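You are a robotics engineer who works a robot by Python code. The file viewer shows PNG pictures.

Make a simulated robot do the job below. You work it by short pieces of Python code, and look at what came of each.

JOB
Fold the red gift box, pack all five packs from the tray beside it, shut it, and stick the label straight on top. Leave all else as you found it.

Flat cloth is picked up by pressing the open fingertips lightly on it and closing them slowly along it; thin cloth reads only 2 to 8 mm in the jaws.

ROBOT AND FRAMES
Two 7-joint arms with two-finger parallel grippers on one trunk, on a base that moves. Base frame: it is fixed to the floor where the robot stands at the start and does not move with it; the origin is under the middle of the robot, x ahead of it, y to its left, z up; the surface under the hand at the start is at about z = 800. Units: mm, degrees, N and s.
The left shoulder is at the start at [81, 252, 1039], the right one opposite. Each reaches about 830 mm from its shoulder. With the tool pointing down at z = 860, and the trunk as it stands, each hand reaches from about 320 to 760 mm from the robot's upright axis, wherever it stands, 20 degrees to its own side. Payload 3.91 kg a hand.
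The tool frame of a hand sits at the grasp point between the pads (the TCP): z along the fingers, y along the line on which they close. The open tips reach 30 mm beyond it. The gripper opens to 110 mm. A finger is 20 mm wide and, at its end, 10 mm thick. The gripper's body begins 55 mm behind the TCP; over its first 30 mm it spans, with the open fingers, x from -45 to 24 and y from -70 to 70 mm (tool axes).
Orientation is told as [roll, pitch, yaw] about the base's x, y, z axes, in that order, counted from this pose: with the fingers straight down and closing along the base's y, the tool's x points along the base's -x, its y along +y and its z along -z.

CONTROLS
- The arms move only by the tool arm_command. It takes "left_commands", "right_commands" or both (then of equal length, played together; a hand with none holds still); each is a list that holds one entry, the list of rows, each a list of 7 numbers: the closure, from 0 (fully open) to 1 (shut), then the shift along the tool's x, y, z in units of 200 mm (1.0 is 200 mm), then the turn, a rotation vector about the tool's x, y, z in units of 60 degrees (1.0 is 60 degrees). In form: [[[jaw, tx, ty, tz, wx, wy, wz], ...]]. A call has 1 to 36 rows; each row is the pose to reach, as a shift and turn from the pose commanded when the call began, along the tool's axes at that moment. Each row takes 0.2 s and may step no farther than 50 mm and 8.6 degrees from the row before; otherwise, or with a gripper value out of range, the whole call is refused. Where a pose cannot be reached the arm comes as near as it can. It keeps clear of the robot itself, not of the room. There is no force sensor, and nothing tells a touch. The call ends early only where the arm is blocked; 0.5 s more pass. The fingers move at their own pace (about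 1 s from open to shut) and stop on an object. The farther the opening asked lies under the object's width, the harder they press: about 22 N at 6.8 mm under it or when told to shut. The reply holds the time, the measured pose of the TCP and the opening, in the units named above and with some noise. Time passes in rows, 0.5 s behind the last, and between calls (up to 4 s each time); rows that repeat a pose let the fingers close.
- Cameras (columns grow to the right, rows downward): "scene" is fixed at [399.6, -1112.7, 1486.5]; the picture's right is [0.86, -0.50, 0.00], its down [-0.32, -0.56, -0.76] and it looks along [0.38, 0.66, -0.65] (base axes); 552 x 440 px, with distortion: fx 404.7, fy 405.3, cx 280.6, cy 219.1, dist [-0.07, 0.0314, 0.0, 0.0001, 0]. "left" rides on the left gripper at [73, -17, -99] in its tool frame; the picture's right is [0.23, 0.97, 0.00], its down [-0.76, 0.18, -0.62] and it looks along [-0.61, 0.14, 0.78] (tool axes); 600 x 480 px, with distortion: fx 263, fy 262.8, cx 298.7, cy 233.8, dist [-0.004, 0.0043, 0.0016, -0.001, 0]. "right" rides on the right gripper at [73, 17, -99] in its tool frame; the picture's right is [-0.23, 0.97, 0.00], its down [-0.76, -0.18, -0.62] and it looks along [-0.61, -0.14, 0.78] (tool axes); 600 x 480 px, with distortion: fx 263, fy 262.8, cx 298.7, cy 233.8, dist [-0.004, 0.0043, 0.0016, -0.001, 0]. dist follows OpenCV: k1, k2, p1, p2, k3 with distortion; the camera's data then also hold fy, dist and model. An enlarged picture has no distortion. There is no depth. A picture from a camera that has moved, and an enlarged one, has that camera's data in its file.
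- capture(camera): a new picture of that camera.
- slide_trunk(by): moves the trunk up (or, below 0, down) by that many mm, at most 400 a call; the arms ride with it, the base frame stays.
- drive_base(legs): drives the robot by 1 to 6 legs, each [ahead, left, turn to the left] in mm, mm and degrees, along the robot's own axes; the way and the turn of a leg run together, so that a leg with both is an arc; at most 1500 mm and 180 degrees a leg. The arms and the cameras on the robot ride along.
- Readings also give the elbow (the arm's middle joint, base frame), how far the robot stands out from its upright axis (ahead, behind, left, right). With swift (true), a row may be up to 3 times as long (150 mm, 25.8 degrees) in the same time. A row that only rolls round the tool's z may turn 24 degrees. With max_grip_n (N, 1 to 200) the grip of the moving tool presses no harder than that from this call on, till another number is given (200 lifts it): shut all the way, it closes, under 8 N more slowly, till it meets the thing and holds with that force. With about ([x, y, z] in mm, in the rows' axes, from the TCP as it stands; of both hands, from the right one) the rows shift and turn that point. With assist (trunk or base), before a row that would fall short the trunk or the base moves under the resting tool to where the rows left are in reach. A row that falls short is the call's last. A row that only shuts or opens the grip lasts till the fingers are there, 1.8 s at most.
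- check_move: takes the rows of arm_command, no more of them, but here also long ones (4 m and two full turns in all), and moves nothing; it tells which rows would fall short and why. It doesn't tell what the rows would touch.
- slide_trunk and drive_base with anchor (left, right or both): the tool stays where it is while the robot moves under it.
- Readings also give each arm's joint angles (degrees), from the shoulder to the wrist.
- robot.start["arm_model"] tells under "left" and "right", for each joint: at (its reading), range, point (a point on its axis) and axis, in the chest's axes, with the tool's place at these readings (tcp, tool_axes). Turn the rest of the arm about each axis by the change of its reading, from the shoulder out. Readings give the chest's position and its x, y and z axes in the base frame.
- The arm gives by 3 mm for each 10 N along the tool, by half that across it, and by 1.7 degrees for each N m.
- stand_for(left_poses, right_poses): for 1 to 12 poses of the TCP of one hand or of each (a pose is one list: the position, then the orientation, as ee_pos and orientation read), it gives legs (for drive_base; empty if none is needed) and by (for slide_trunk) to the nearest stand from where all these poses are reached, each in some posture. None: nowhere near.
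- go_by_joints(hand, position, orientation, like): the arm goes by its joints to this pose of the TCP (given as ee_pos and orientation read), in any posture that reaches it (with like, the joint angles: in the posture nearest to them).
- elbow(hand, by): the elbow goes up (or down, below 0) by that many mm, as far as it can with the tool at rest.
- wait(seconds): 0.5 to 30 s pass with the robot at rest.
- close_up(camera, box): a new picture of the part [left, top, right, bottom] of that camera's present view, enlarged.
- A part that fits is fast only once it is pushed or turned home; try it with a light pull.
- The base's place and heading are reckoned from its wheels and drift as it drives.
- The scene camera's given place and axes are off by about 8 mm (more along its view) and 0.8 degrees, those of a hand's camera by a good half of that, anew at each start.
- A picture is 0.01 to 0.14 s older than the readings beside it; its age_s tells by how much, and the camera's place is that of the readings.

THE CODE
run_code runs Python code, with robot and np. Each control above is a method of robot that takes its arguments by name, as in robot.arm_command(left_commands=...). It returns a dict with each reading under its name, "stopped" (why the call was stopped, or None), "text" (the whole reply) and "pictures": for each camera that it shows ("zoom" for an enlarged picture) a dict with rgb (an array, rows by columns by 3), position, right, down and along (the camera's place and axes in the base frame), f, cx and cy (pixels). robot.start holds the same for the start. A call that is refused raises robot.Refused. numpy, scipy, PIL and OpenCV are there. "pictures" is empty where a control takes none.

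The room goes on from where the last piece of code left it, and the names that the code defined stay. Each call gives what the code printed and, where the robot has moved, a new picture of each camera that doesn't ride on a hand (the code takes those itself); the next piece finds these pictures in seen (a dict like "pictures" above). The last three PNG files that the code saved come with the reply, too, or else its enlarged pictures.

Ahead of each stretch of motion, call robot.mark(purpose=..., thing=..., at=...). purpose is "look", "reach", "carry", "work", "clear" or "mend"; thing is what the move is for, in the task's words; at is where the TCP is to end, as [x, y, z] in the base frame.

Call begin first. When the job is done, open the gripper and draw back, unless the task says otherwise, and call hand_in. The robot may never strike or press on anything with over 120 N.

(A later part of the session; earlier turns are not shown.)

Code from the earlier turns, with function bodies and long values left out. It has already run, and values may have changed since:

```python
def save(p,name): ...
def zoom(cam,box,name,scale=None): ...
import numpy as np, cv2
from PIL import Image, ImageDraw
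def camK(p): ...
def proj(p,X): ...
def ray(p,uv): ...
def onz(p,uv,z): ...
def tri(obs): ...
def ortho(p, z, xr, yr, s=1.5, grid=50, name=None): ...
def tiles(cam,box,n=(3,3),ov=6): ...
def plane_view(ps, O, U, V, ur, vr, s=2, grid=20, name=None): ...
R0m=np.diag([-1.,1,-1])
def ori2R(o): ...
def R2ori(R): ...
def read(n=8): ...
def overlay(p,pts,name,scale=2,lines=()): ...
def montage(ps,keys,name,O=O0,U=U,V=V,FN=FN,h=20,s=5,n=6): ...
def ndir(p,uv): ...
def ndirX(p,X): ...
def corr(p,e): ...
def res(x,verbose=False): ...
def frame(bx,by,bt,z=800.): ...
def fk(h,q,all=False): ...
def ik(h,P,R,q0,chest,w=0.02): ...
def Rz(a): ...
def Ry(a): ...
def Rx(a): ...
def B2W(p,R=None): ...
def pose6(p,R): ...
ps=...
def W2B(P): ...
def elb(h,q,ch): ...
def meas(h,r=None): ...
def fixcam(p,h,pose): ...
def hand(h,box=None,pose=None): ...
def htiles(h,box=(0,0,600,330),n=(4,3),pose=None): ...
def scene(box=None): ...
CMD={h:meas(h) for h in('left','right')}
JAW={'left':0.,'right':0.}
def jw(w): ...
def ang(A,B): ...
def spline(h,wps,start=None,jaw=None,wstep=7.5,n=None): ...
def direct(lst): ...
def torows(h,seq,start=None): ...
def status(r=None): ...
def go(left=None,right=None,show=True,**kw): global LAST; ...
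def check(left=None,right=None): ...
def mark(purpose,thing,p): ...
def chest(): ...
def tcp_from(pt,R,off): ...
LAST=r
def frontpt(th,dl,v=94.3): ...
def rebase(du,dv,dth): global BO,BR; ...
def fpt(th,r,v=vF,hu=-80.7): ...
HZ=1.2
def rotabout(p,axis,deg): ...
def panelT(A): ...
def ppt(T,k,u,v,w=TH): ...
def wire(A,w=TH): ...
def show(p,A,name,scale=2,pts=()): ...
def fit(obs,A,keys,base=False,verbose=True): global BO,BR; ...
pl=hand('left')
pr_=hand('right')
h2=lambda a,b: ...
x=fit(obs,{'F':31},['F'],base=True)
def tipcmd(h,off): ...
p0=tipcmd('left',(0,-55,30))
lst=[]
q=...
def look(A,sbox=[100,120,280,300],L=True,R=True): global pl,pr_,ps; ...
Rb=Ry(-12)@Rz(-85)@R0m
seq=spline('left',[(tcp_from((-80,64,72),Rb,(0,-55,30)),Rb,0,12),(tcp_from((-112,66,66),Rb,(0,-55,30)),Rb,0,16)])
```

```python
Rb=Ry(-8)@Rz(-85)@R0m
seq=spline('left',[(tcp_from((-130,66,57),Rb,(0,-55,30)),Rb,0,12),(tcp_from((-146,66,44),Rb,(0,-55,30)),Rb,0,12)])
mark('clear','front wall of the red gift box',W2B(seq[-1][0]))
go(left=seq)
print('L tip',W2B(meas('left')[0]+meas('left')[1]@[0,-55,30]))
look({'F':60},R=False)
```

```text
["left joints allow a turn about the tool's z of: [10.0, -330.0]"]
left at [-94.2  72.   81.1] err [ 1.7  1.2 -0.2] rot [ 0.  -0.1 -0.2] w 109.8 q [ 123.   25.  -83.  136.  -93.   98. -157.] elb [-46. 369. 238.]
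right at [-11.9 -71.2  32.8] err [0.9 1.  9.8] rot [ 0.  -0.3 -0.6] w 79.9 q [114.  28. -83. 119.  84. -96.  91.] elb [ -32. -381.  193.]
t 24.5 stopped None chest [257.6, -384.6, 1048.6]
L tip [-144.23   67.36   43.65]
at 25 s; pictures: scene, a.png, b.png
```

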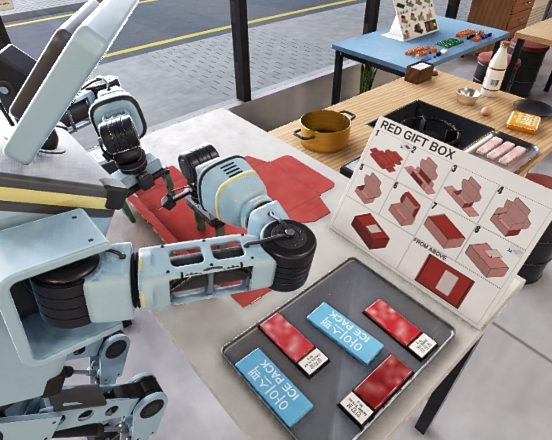

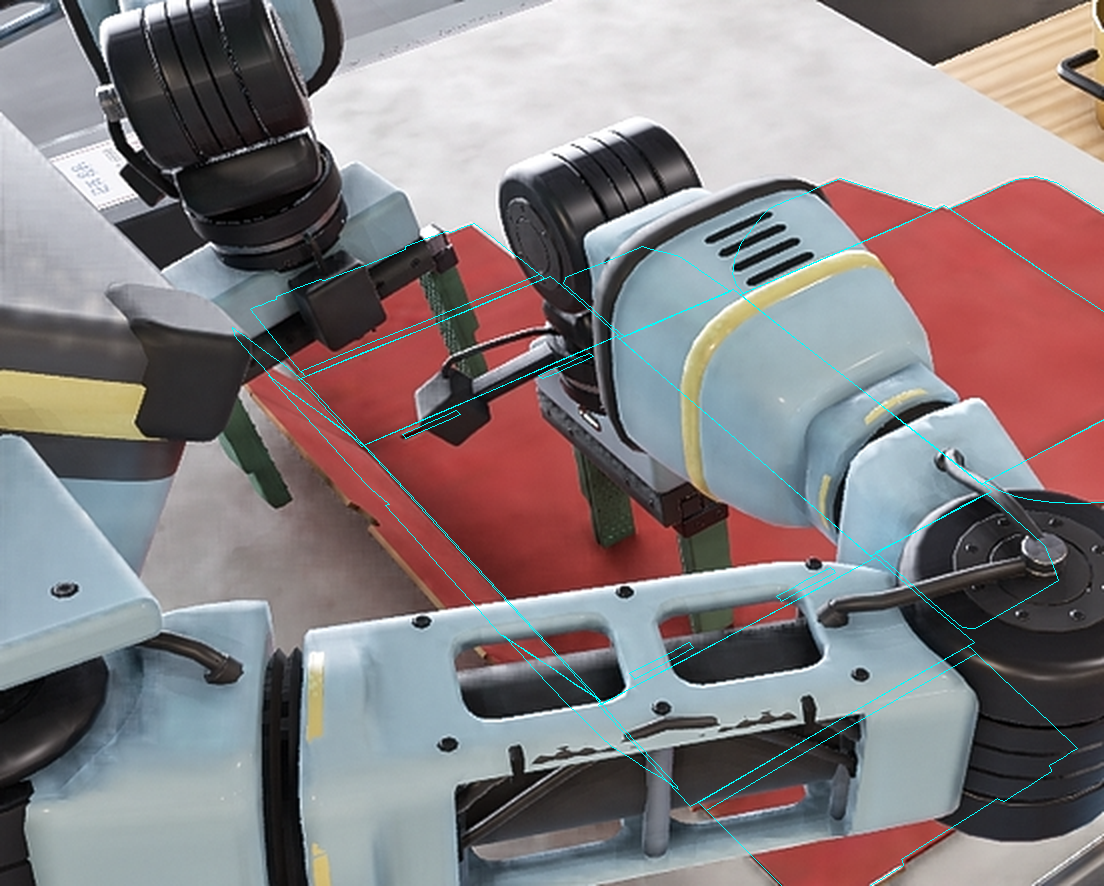

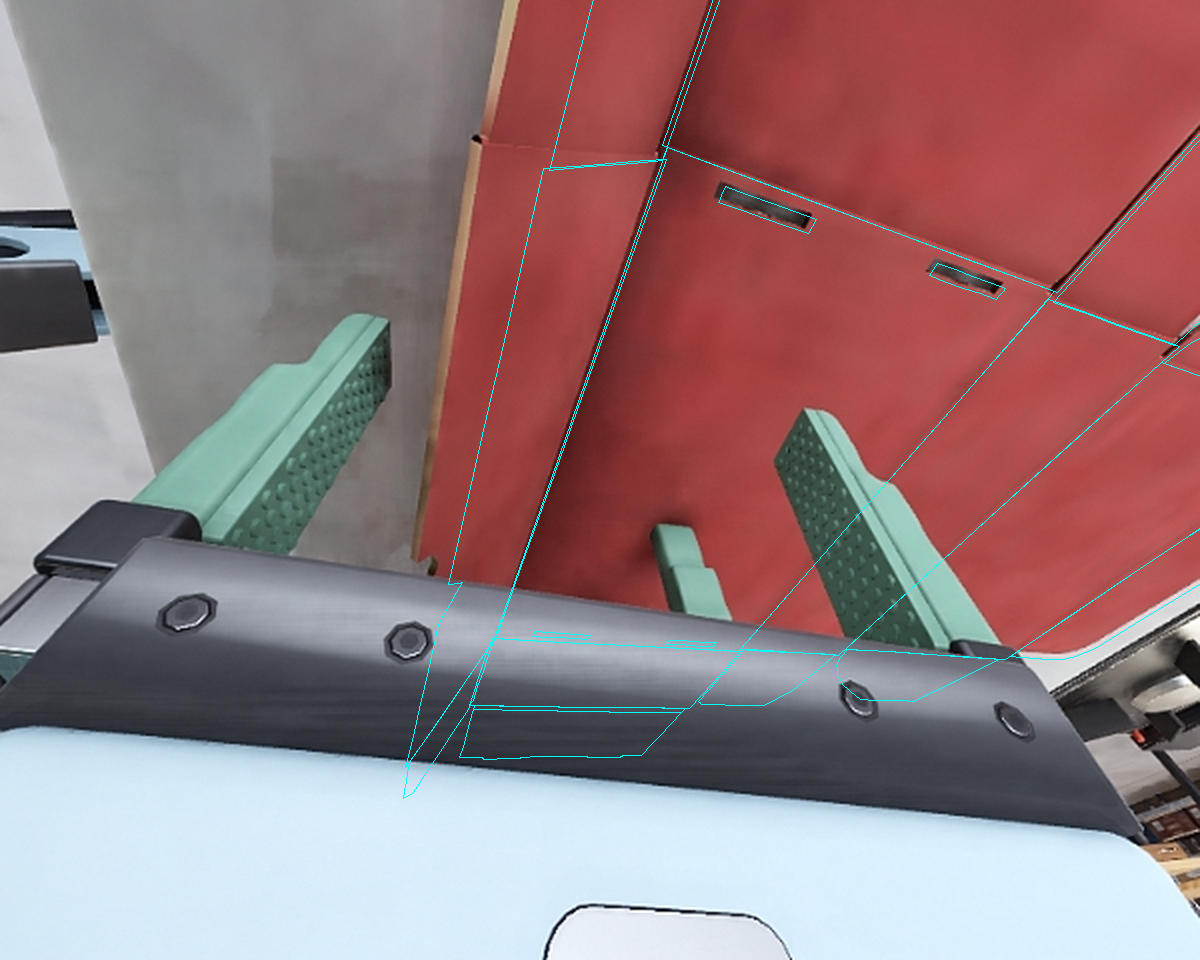

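```python
obs=[(pl,h2(482,142),'F',-162.6,125.6),(pl,h2(721,183),'base',-60.2,124.2),(pl,h2(815,216),'base',-26.3,124.2),(pl,h2(934,261),'base',26.3,124.2),(pl,h2(1003,285),'base',60.2,124.2),(ps,h2(349,503),'F',-162.6,10.5)]
x=fit(obs,{'F':50},['F'],base=True)
```

```text
{'F': np.float64(52.4)} base [-1.3   0.41  0.17] res mm [-0.3 -0.3 -0.1  0.3 -0.9  0.3  0.6 -0.   0.5  0.3 -0.2 -0.6]
at 25 s; pictures: none, as the robot has not moved
```

```python
rebase(-0.7,0.3,0.1)
def fcorner(th,r,v):
    t=np.radians(th); return np.array([-81.5-r*np.cos(t)-1.2*np.sin(t),v,HZ+r*np.sin(t)-1.2*np.cos(t)])
sR=spline('right',[((-11,-70,36),R0m,jw(80),8),((5,-70,42),R0m,jw(80),20),((20,-70,37),R0m,jw(80),20),((22,-70,26),R0m,jw(80),6)])
wp=[]
for t,r_,op,yw,tilt in((55,73,90,-85,8),(75,71,65,-82,9),(95,70,45,-78,10),(115,69,45,-76,12),(133,68,45,-75,14),(143,68,45,-75,15),(147,68,45,-75,15)):
    R=Ry(-tilt)@Rz(yw)@R0m
    # leading corner of the pad
    cs=[np.array([sx,-op/2,30.]) for sx in(-10,10)]; nrm=np.array([np.sin(np.radians(t)),0,np.cos(np.radians(t))])
    c=max(cs,key=lambda c:nrm@(R@c)); wp.append((tcp_from(fcorner(t,r_,75+(R@c-R@np.array([0,-op/2,30]))[1]),R,c),R,jw(op),14 if t<140 else 5))
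sL=spline('left',wp); print(len(sL),len(sR))
sL=[CMD['left']+(JAW['left'],)]*(len(sR)-2)+sL
check(left=sL,right=sR)
mark('work','front wall of the red gift box',W2B(sL[-1][0]))
go(left=sL,right=sR)
look({'F':147})
```

```text
10 6
every row is in reach
["left joints allow a turn about the tool's z of: [10.0, -330.0]", "right joints allow a turn about the tool's z of: [90.0, -250.0]"]
left at [-16.1  81.2  76.8] err [-1.7  0.4  3.6] rot [-0.2  0.5 -0.1] w 45.7 q [ 123.   29.  -85.  128. -102.   96. -160.] elb [-57. 391. 236.]
right at [ 21.3 -70.2  33. ] err [-0.7 -0.2  7. ] rot [ 0.  -0.1  0.1] w 79.7 q [115.  27. -84. 112.  84. -95.  86.] elb [ -26. -372.  198.]
t 27.8 stopped None chest [256.8, -384.2, 1048.3]
at 28 s; pictures: scene, a.png, b.png, c.png
```

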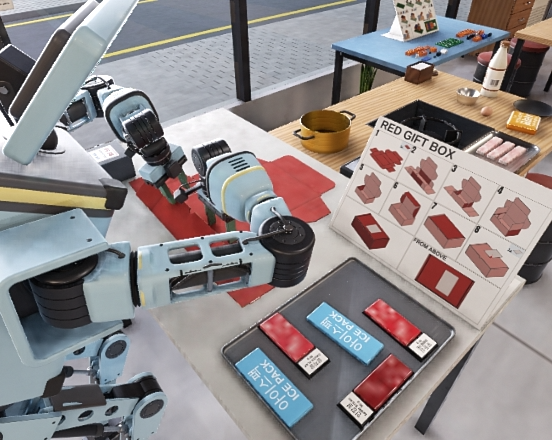

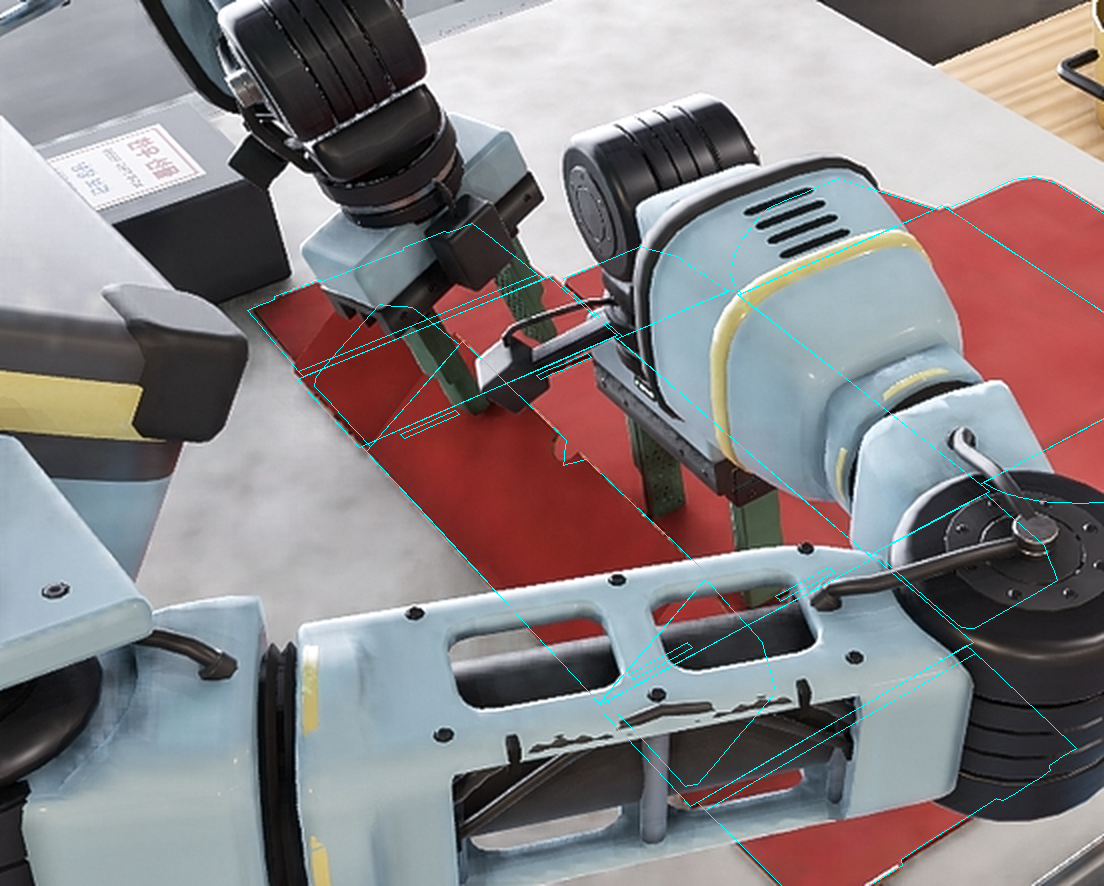

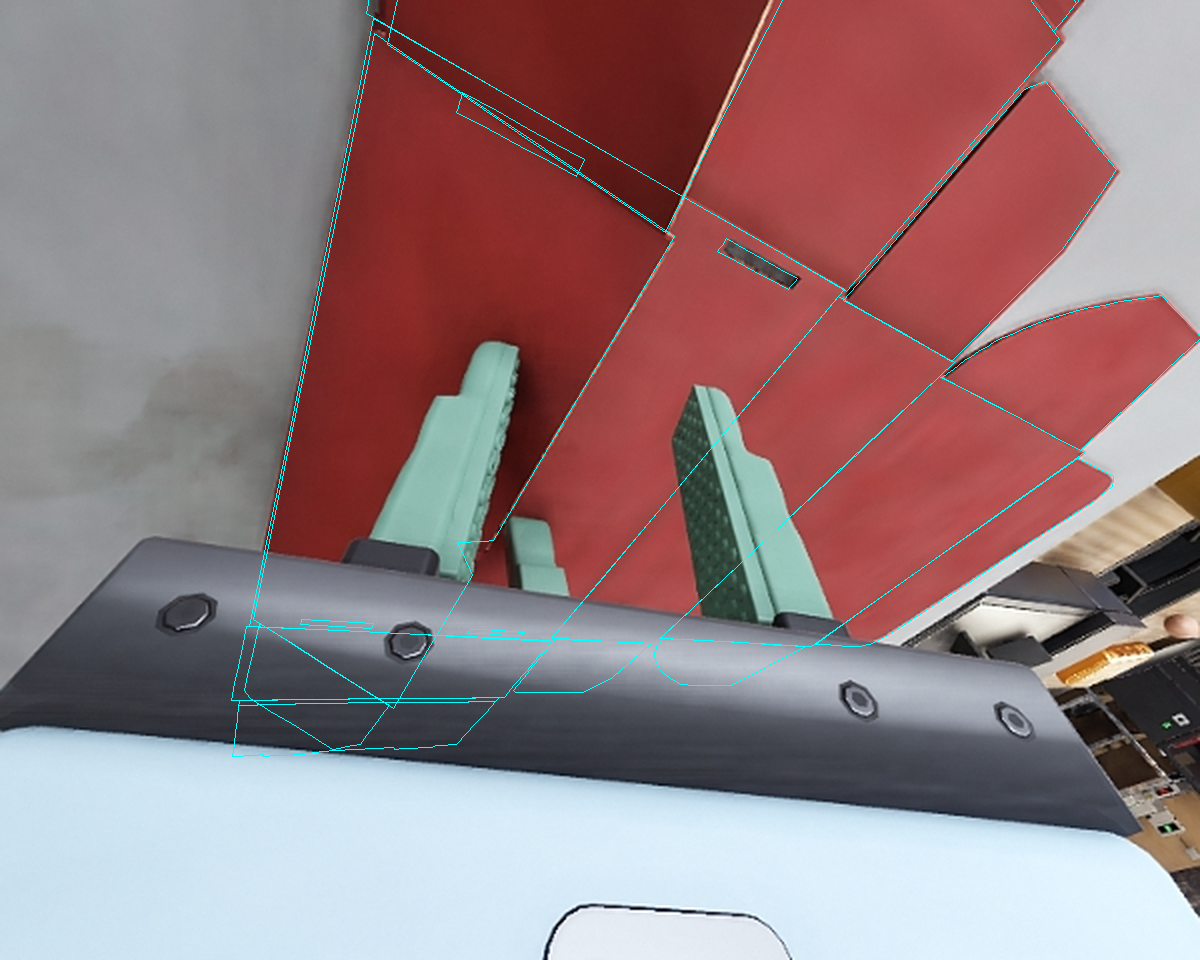

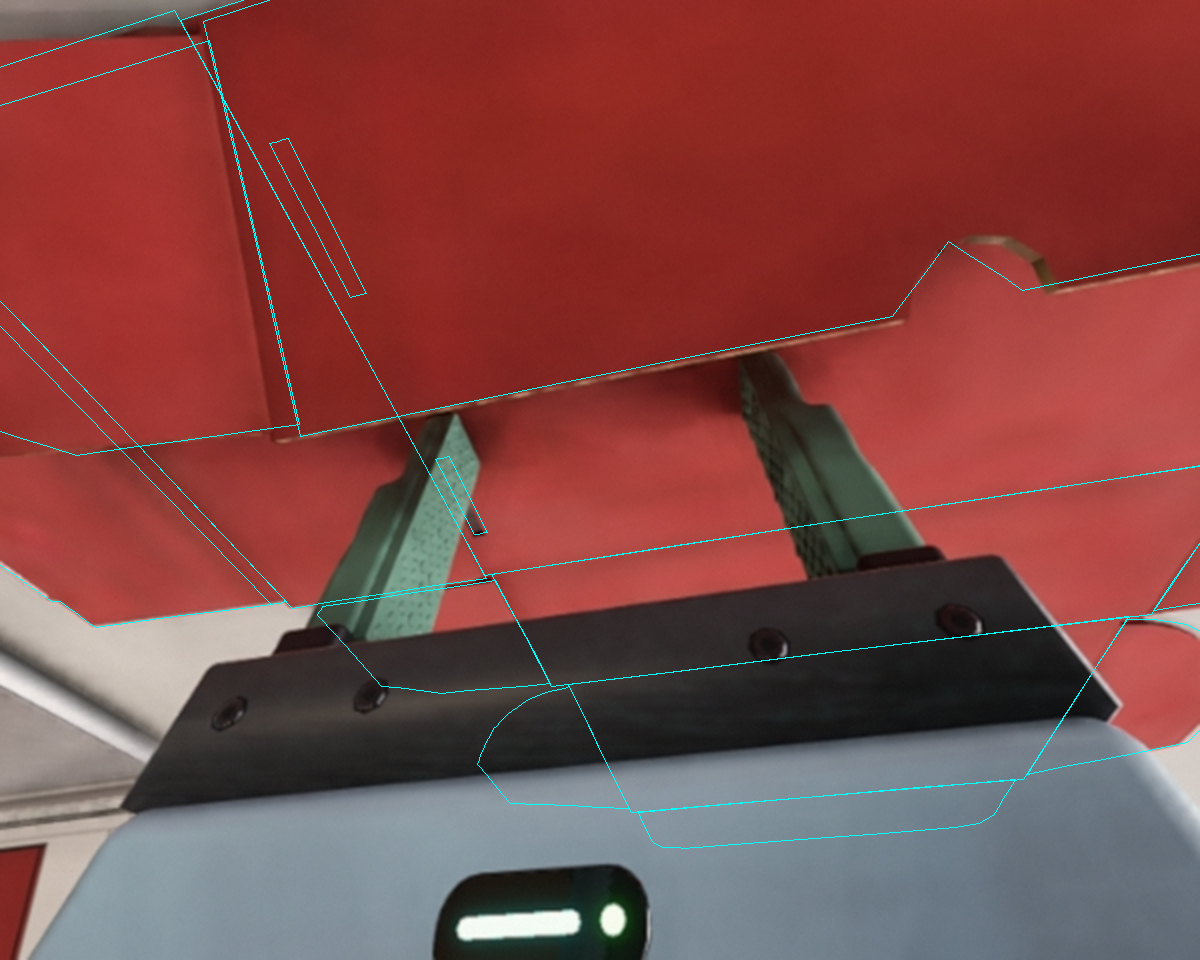

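```python
obs=[(pr_,h2(276,443),'F',-162.6,-125.6),(pr_,h2(904,324),'F',-162.6,-10.5),(pr_,h2(1054,294),'F',-162.6,10.5),(pl,h2(673,238),'F',-162.6,125.6),(pl,h2(801,279),'base',60.2,124.2),(pl,h2(1118,171),'BL',144.8,202.7),(pr_,h2(93,626),'iR',76,-295.7)]
x=fit(obs,{'F':145},['F'],base=True)
def fpose(t,r_,op,yw,tilt,v=75):
    R=Ry(-tilt)@Rz(yw)@R0m
    cs=[np.array([sx,-op/2,30.]) for sx in(-10,10)]; nrm=np.array([np.sin(np.radians(t)),0,np.cos(np.radians(t))])
    c=max(cs,key=lambda c:nrm@(R@c)); return tcp_from(fcorner(t,r_,v+(R@c-R@np.array([0,-op/2,30]))[1]),R,c),R,jw(op)
sL=spline('left',[fpose(*a)+(16,) for a in((130,68,45,-75,14),(110,69,45,-75,13),(90,70,45,-75,12),(70,71,45,-75,11))])
mark('clear','front wall of the red gift box',W2B(sL[-1][0]))
go(left=sL)
look({'F':87})
```

```text
{'F': np.float64(142.4)} base [ 1.22  0.12 -0.21] res mm [ 1.  -0.8  1.2 -1.9 -0.9 -1.5  0.5  1.  -0.3  0.5 -0.2  1.4  1.2  0.8]
["left joints allow a turn about the tool's z of: [20.0, -320.0]"]
left at [-93.5  79.3  99.7] err [ 0.3 -1.5 -0.9] rot [ 0.4 -0.1 -0.1] w 45.3 q [ 125.   26.  -80.  138.  -92.  100. -146.] elb [-46. 374. 249.]
right at [ 21.4 -70.2  33. ] err [-0.6 -0.2  7. ] rot [0.  0.  0.1] w 79.7 q [115.  27. -84. 112.  84. -95.  86.] elb [ -26. -372.  198.]
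t 29.7 stopped None chest [257.6, -384.4, 1048.3]
at 30 s; pictures: scene, a.png, b.png, c.png
```

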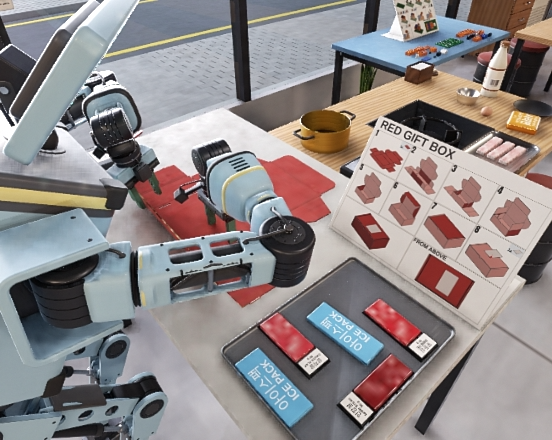

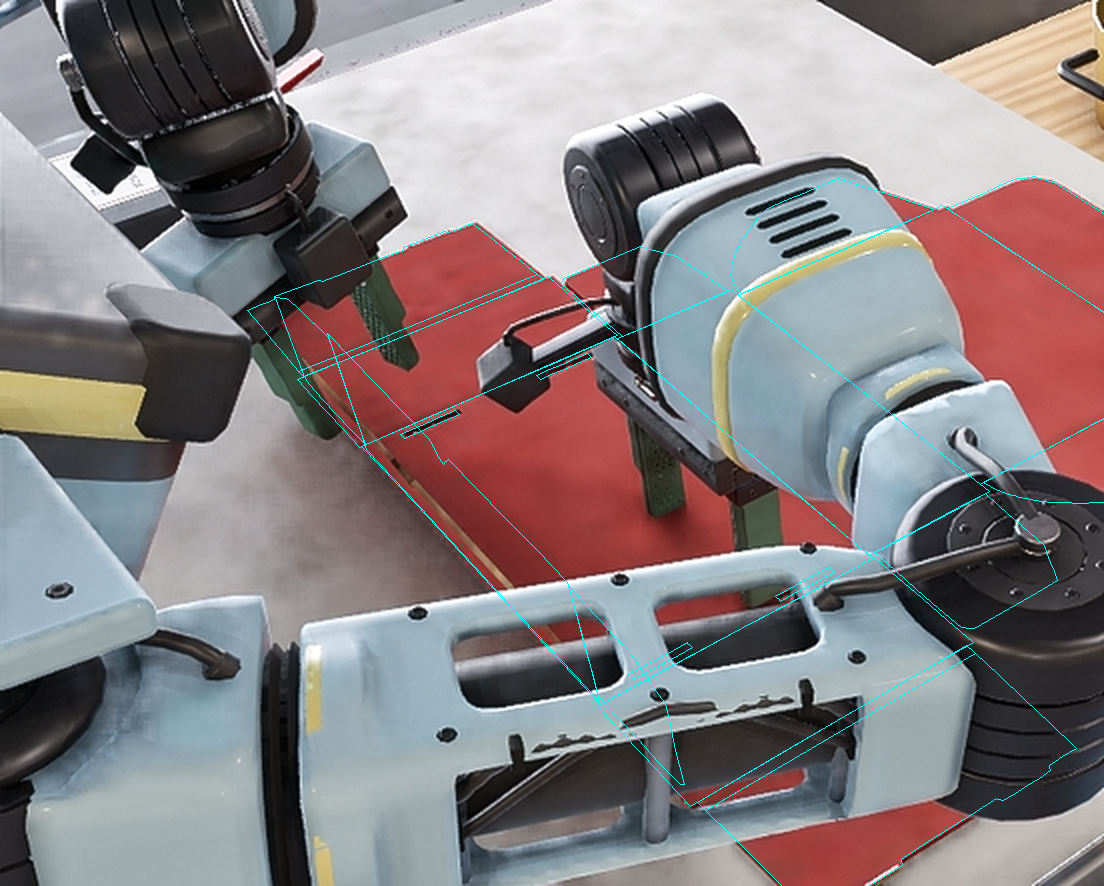

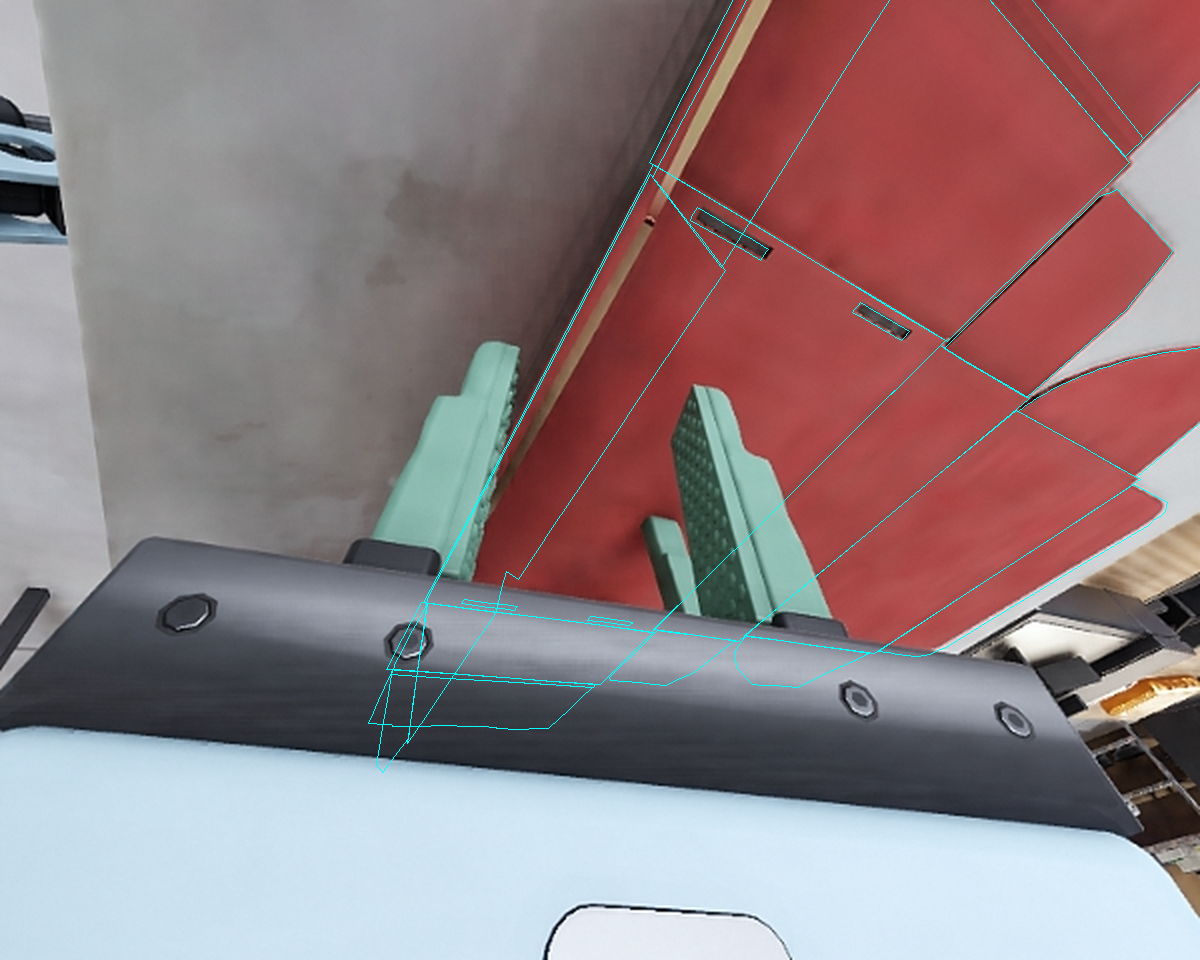

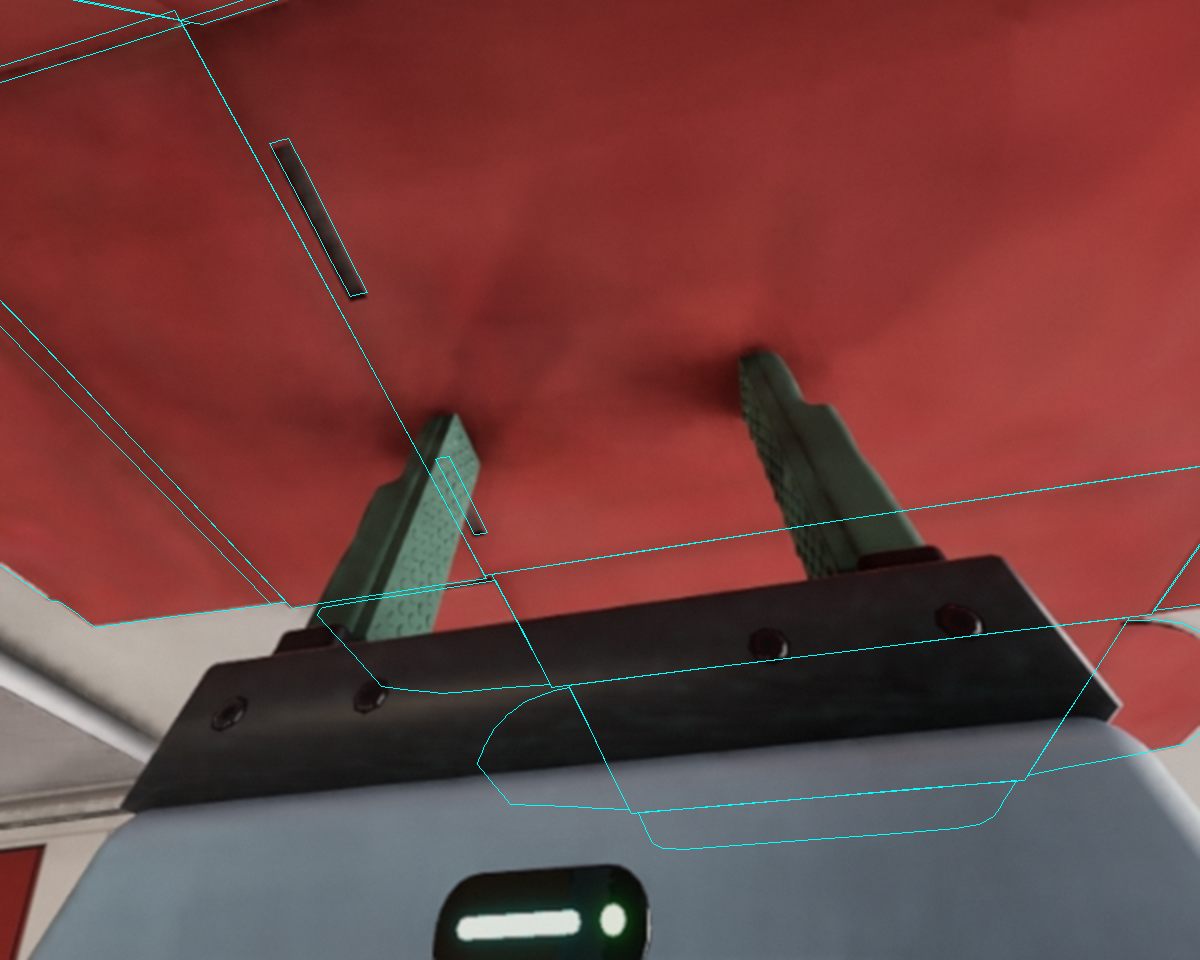

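```python
obs=[(pl,h2(655,225),'F',-162.6,125.6),(ps,h2(415,482),'F',-162.6,-10.5)]
x=fit(obs,{'F':75},['F'])
P,R=meas('left'); 
for c in ((10,-22.6,30),(-10,-22.6,30),(-10,-22.6,20)):
    p=W2B(P+R@np.array(c)); print(p.round(1),np.degrees(np.arctan2(p[2]-HZ,-(p[0]+81.5))))
Image.fromarray(hand('left',[200,150,330,290])['rgb']).resize((1200,958)).save('a.png')
Image.fromarray(scene([130,175,190,215])['rgb']).resize((1104,886)).save('b.png')
```

```text
{'F': np.float64(73.6)} base [] res mm [-1.   0.5 -0.2 -1.4]
[-111.7   83.4   65.6] 64.85130390053395
[-106.7   64.    66.5] 68.89015345187224
[-108.6   64.    76.3] 70.14061406985391
at 30 s; pictures: a.png, b.png
```

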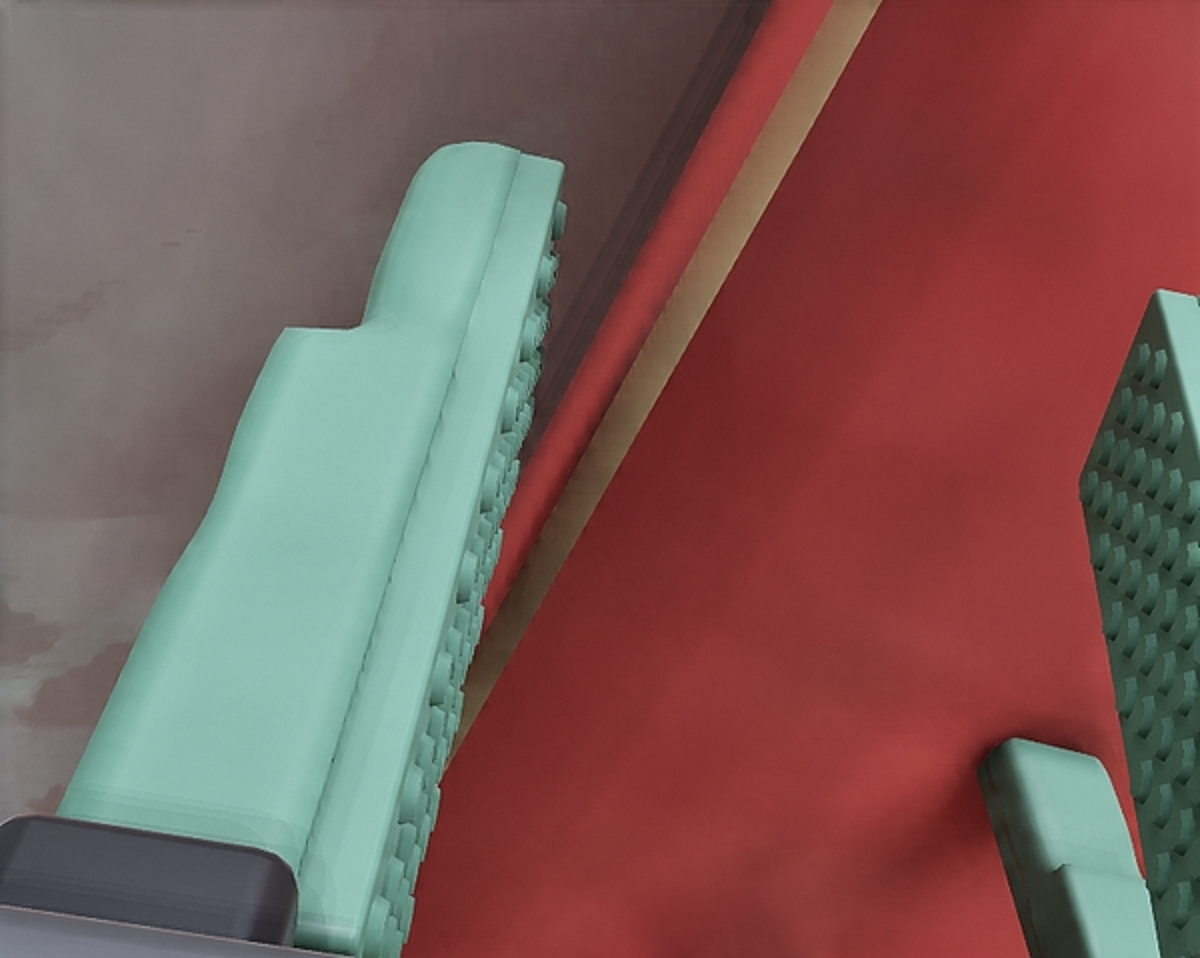

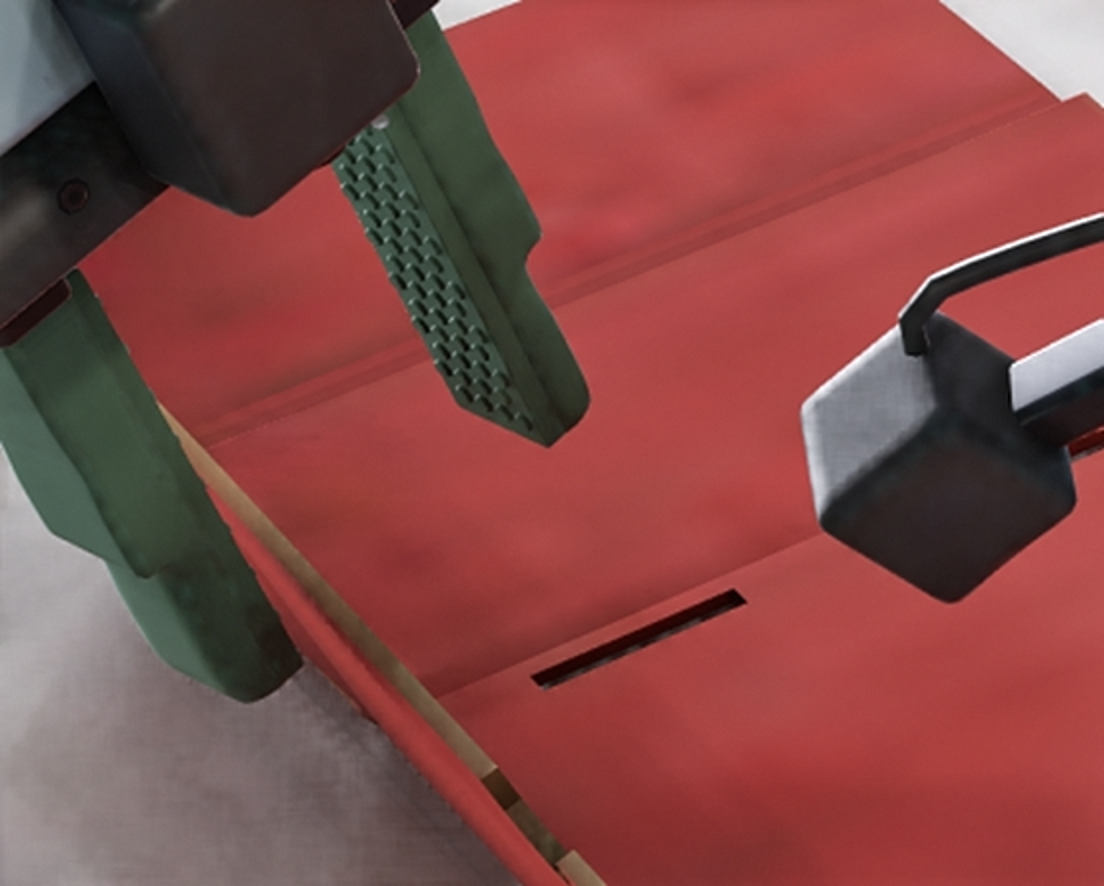

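```python
rebase(0.6,0.1,-0.1)
sL=spline('left',[fpose(*a[:5])+(a[5],) for a in((90,70,45,-75,12,18),(115,69,45,-74,12,18),(140,68,45,-72,11,18),(158,68,45,-70,9,14),(167,68,45,-70,8,8),(171,68,45,-70,8,5))])
mark('work','front wall of the red gift box',W2B(sL[-1][0]))
go(left=sL)
look({'F':166})
```

```text
["left joints allow a turn about the tool's z of: [10.0, -340.0]"]
left at [-1.  81.2 55.5] err [ 0.1 -1.5 10.3] rot [-0.8  1.  -0.4] w 46.4 q [ 119.   29.  -85.  120.  -99.   94. -162.] elb [-55. 386. 218.]
right at [ 20.8 -70.3  33. ] err [-0.7 -0.2  7. ] rot [ 0.  -0.2  0.1] w 79.7 q [115.  27. -84. 112.  84. -95.  86.] elb [ -28. -371.  198.]
t 31.8 stopped None chest [256.2, -384.5, 1050.6]
at 32 s; pictures: scene, a.png, b.png, c.png
```

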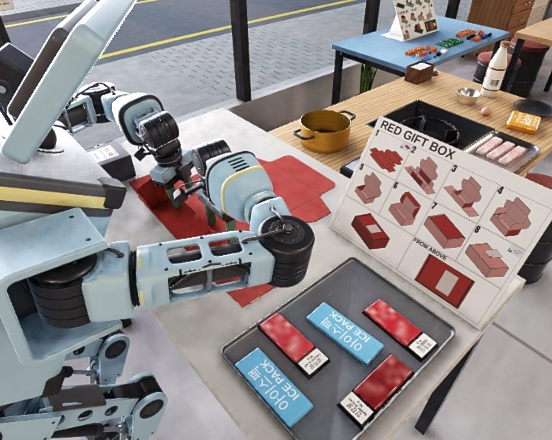

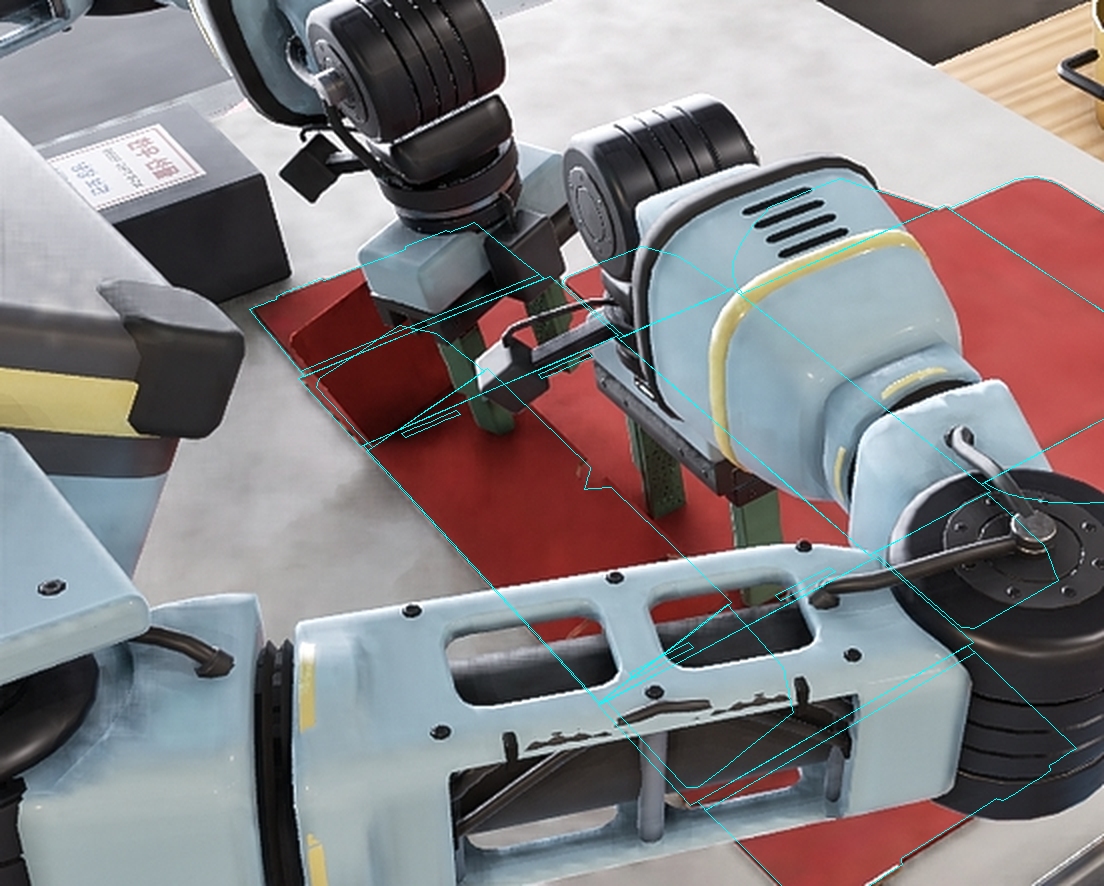

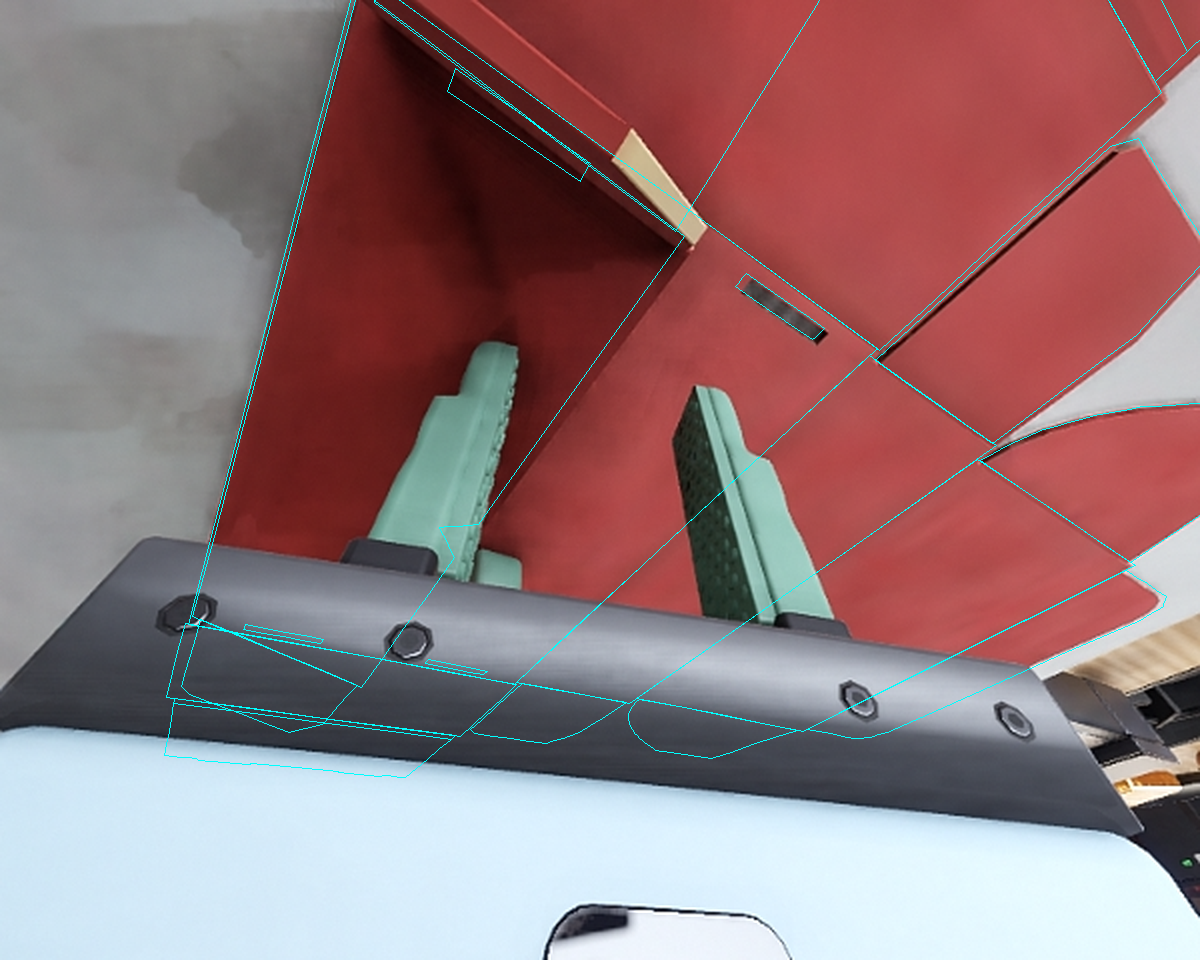

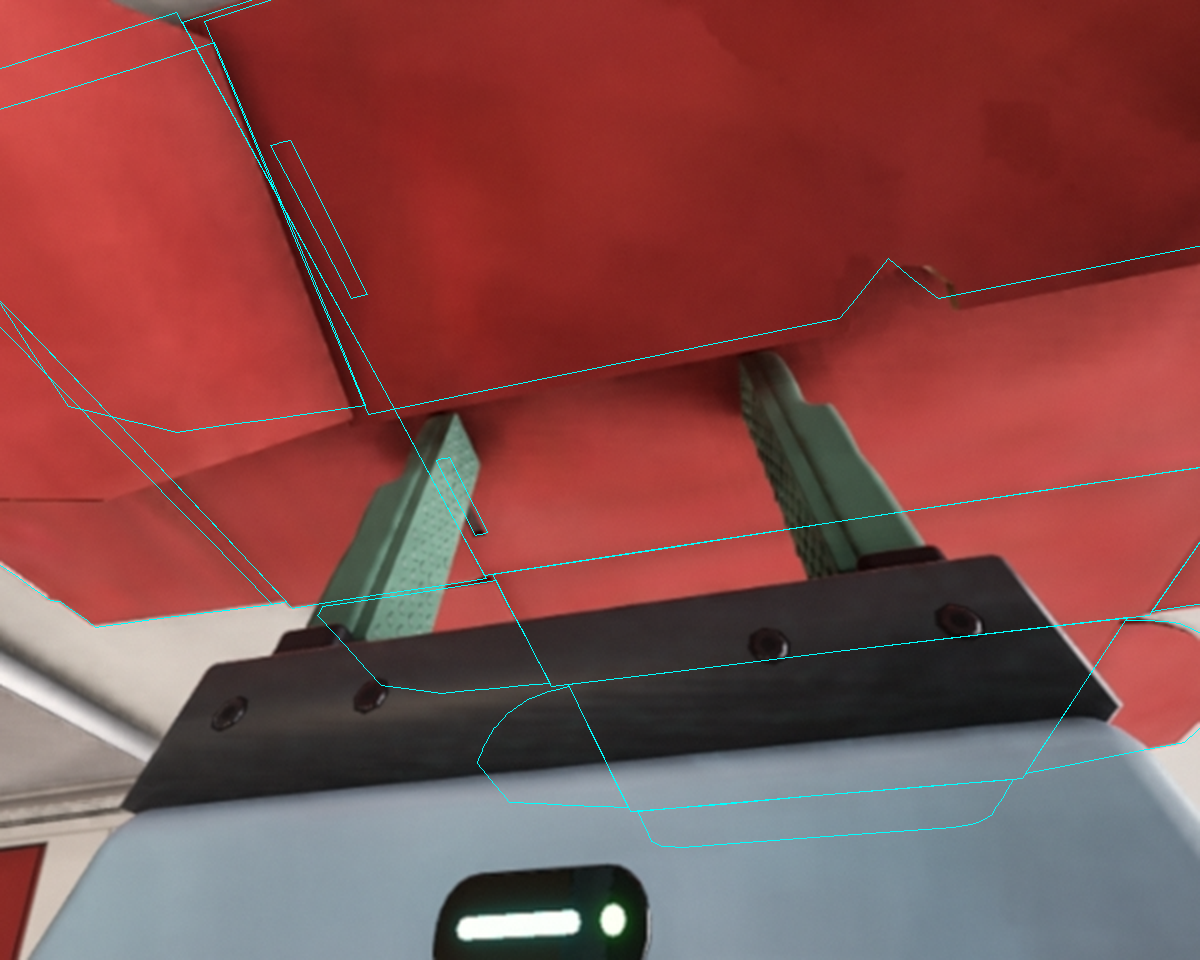

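```python
obs=[(pl,h2(693,250),'F',-162.6,125.6),(pl,h2(633,128),'FL',-157,178),(pr_,h2(358,425),'F',-162.6,-125.6),(pr_,h2(104,500),'FR',-157,-178),(pr_,h2(958,309),'F',-162.6,10.5)]
x=fit(obs,{'F':162,'FL':-50,'FR':-30},['F','FL','FR'])
sL=spline('left',[fpose(*a)+(18,) for a in((150,68,45,-71,10),(130,68,45,-73,12),(110,69,45,-74,12),(90,70,45,-75,12),(72,71,45,-75,11))])
mark('clear','front wall of the red gift box',W2B(sL[-1][0]))
go(left=sL)
look({'F':87})
```

```text
{'F': np.float64(157.6), 'FL': np.float64(-73.8), 'FR': np.float64(-14.1)} base [] res mm [ -2.4  -0.7   7.1   5.1  -3.6   0.8  -4.2 -12.5   3.2  -1.6]
["left joints allow a turn about the tool's z of: [20.0, -320.0]"]
left at [-91.   80.8 100.4] err [ 0.5  0.  -1.1] rot [ 0.2 -0.1 -0.2] w 45.3 q [ 125.   27.  -81.  138.  -92.   99. -147.] elb [-53. 378. 252.]
right at [ 21.  -70.3  33. ] err [-0.5 -0.2  7. ] rot [0.  0.  0.1] w 79.7 q [115.  27. -84. 112.  84. -95.  86.] elb [ -28. -371.  198.]
t 33.9 stopped None chest [256.0, -383.1, 1050.7]
at 34 s; pictures: scene, a.png, b.png, c.png
```

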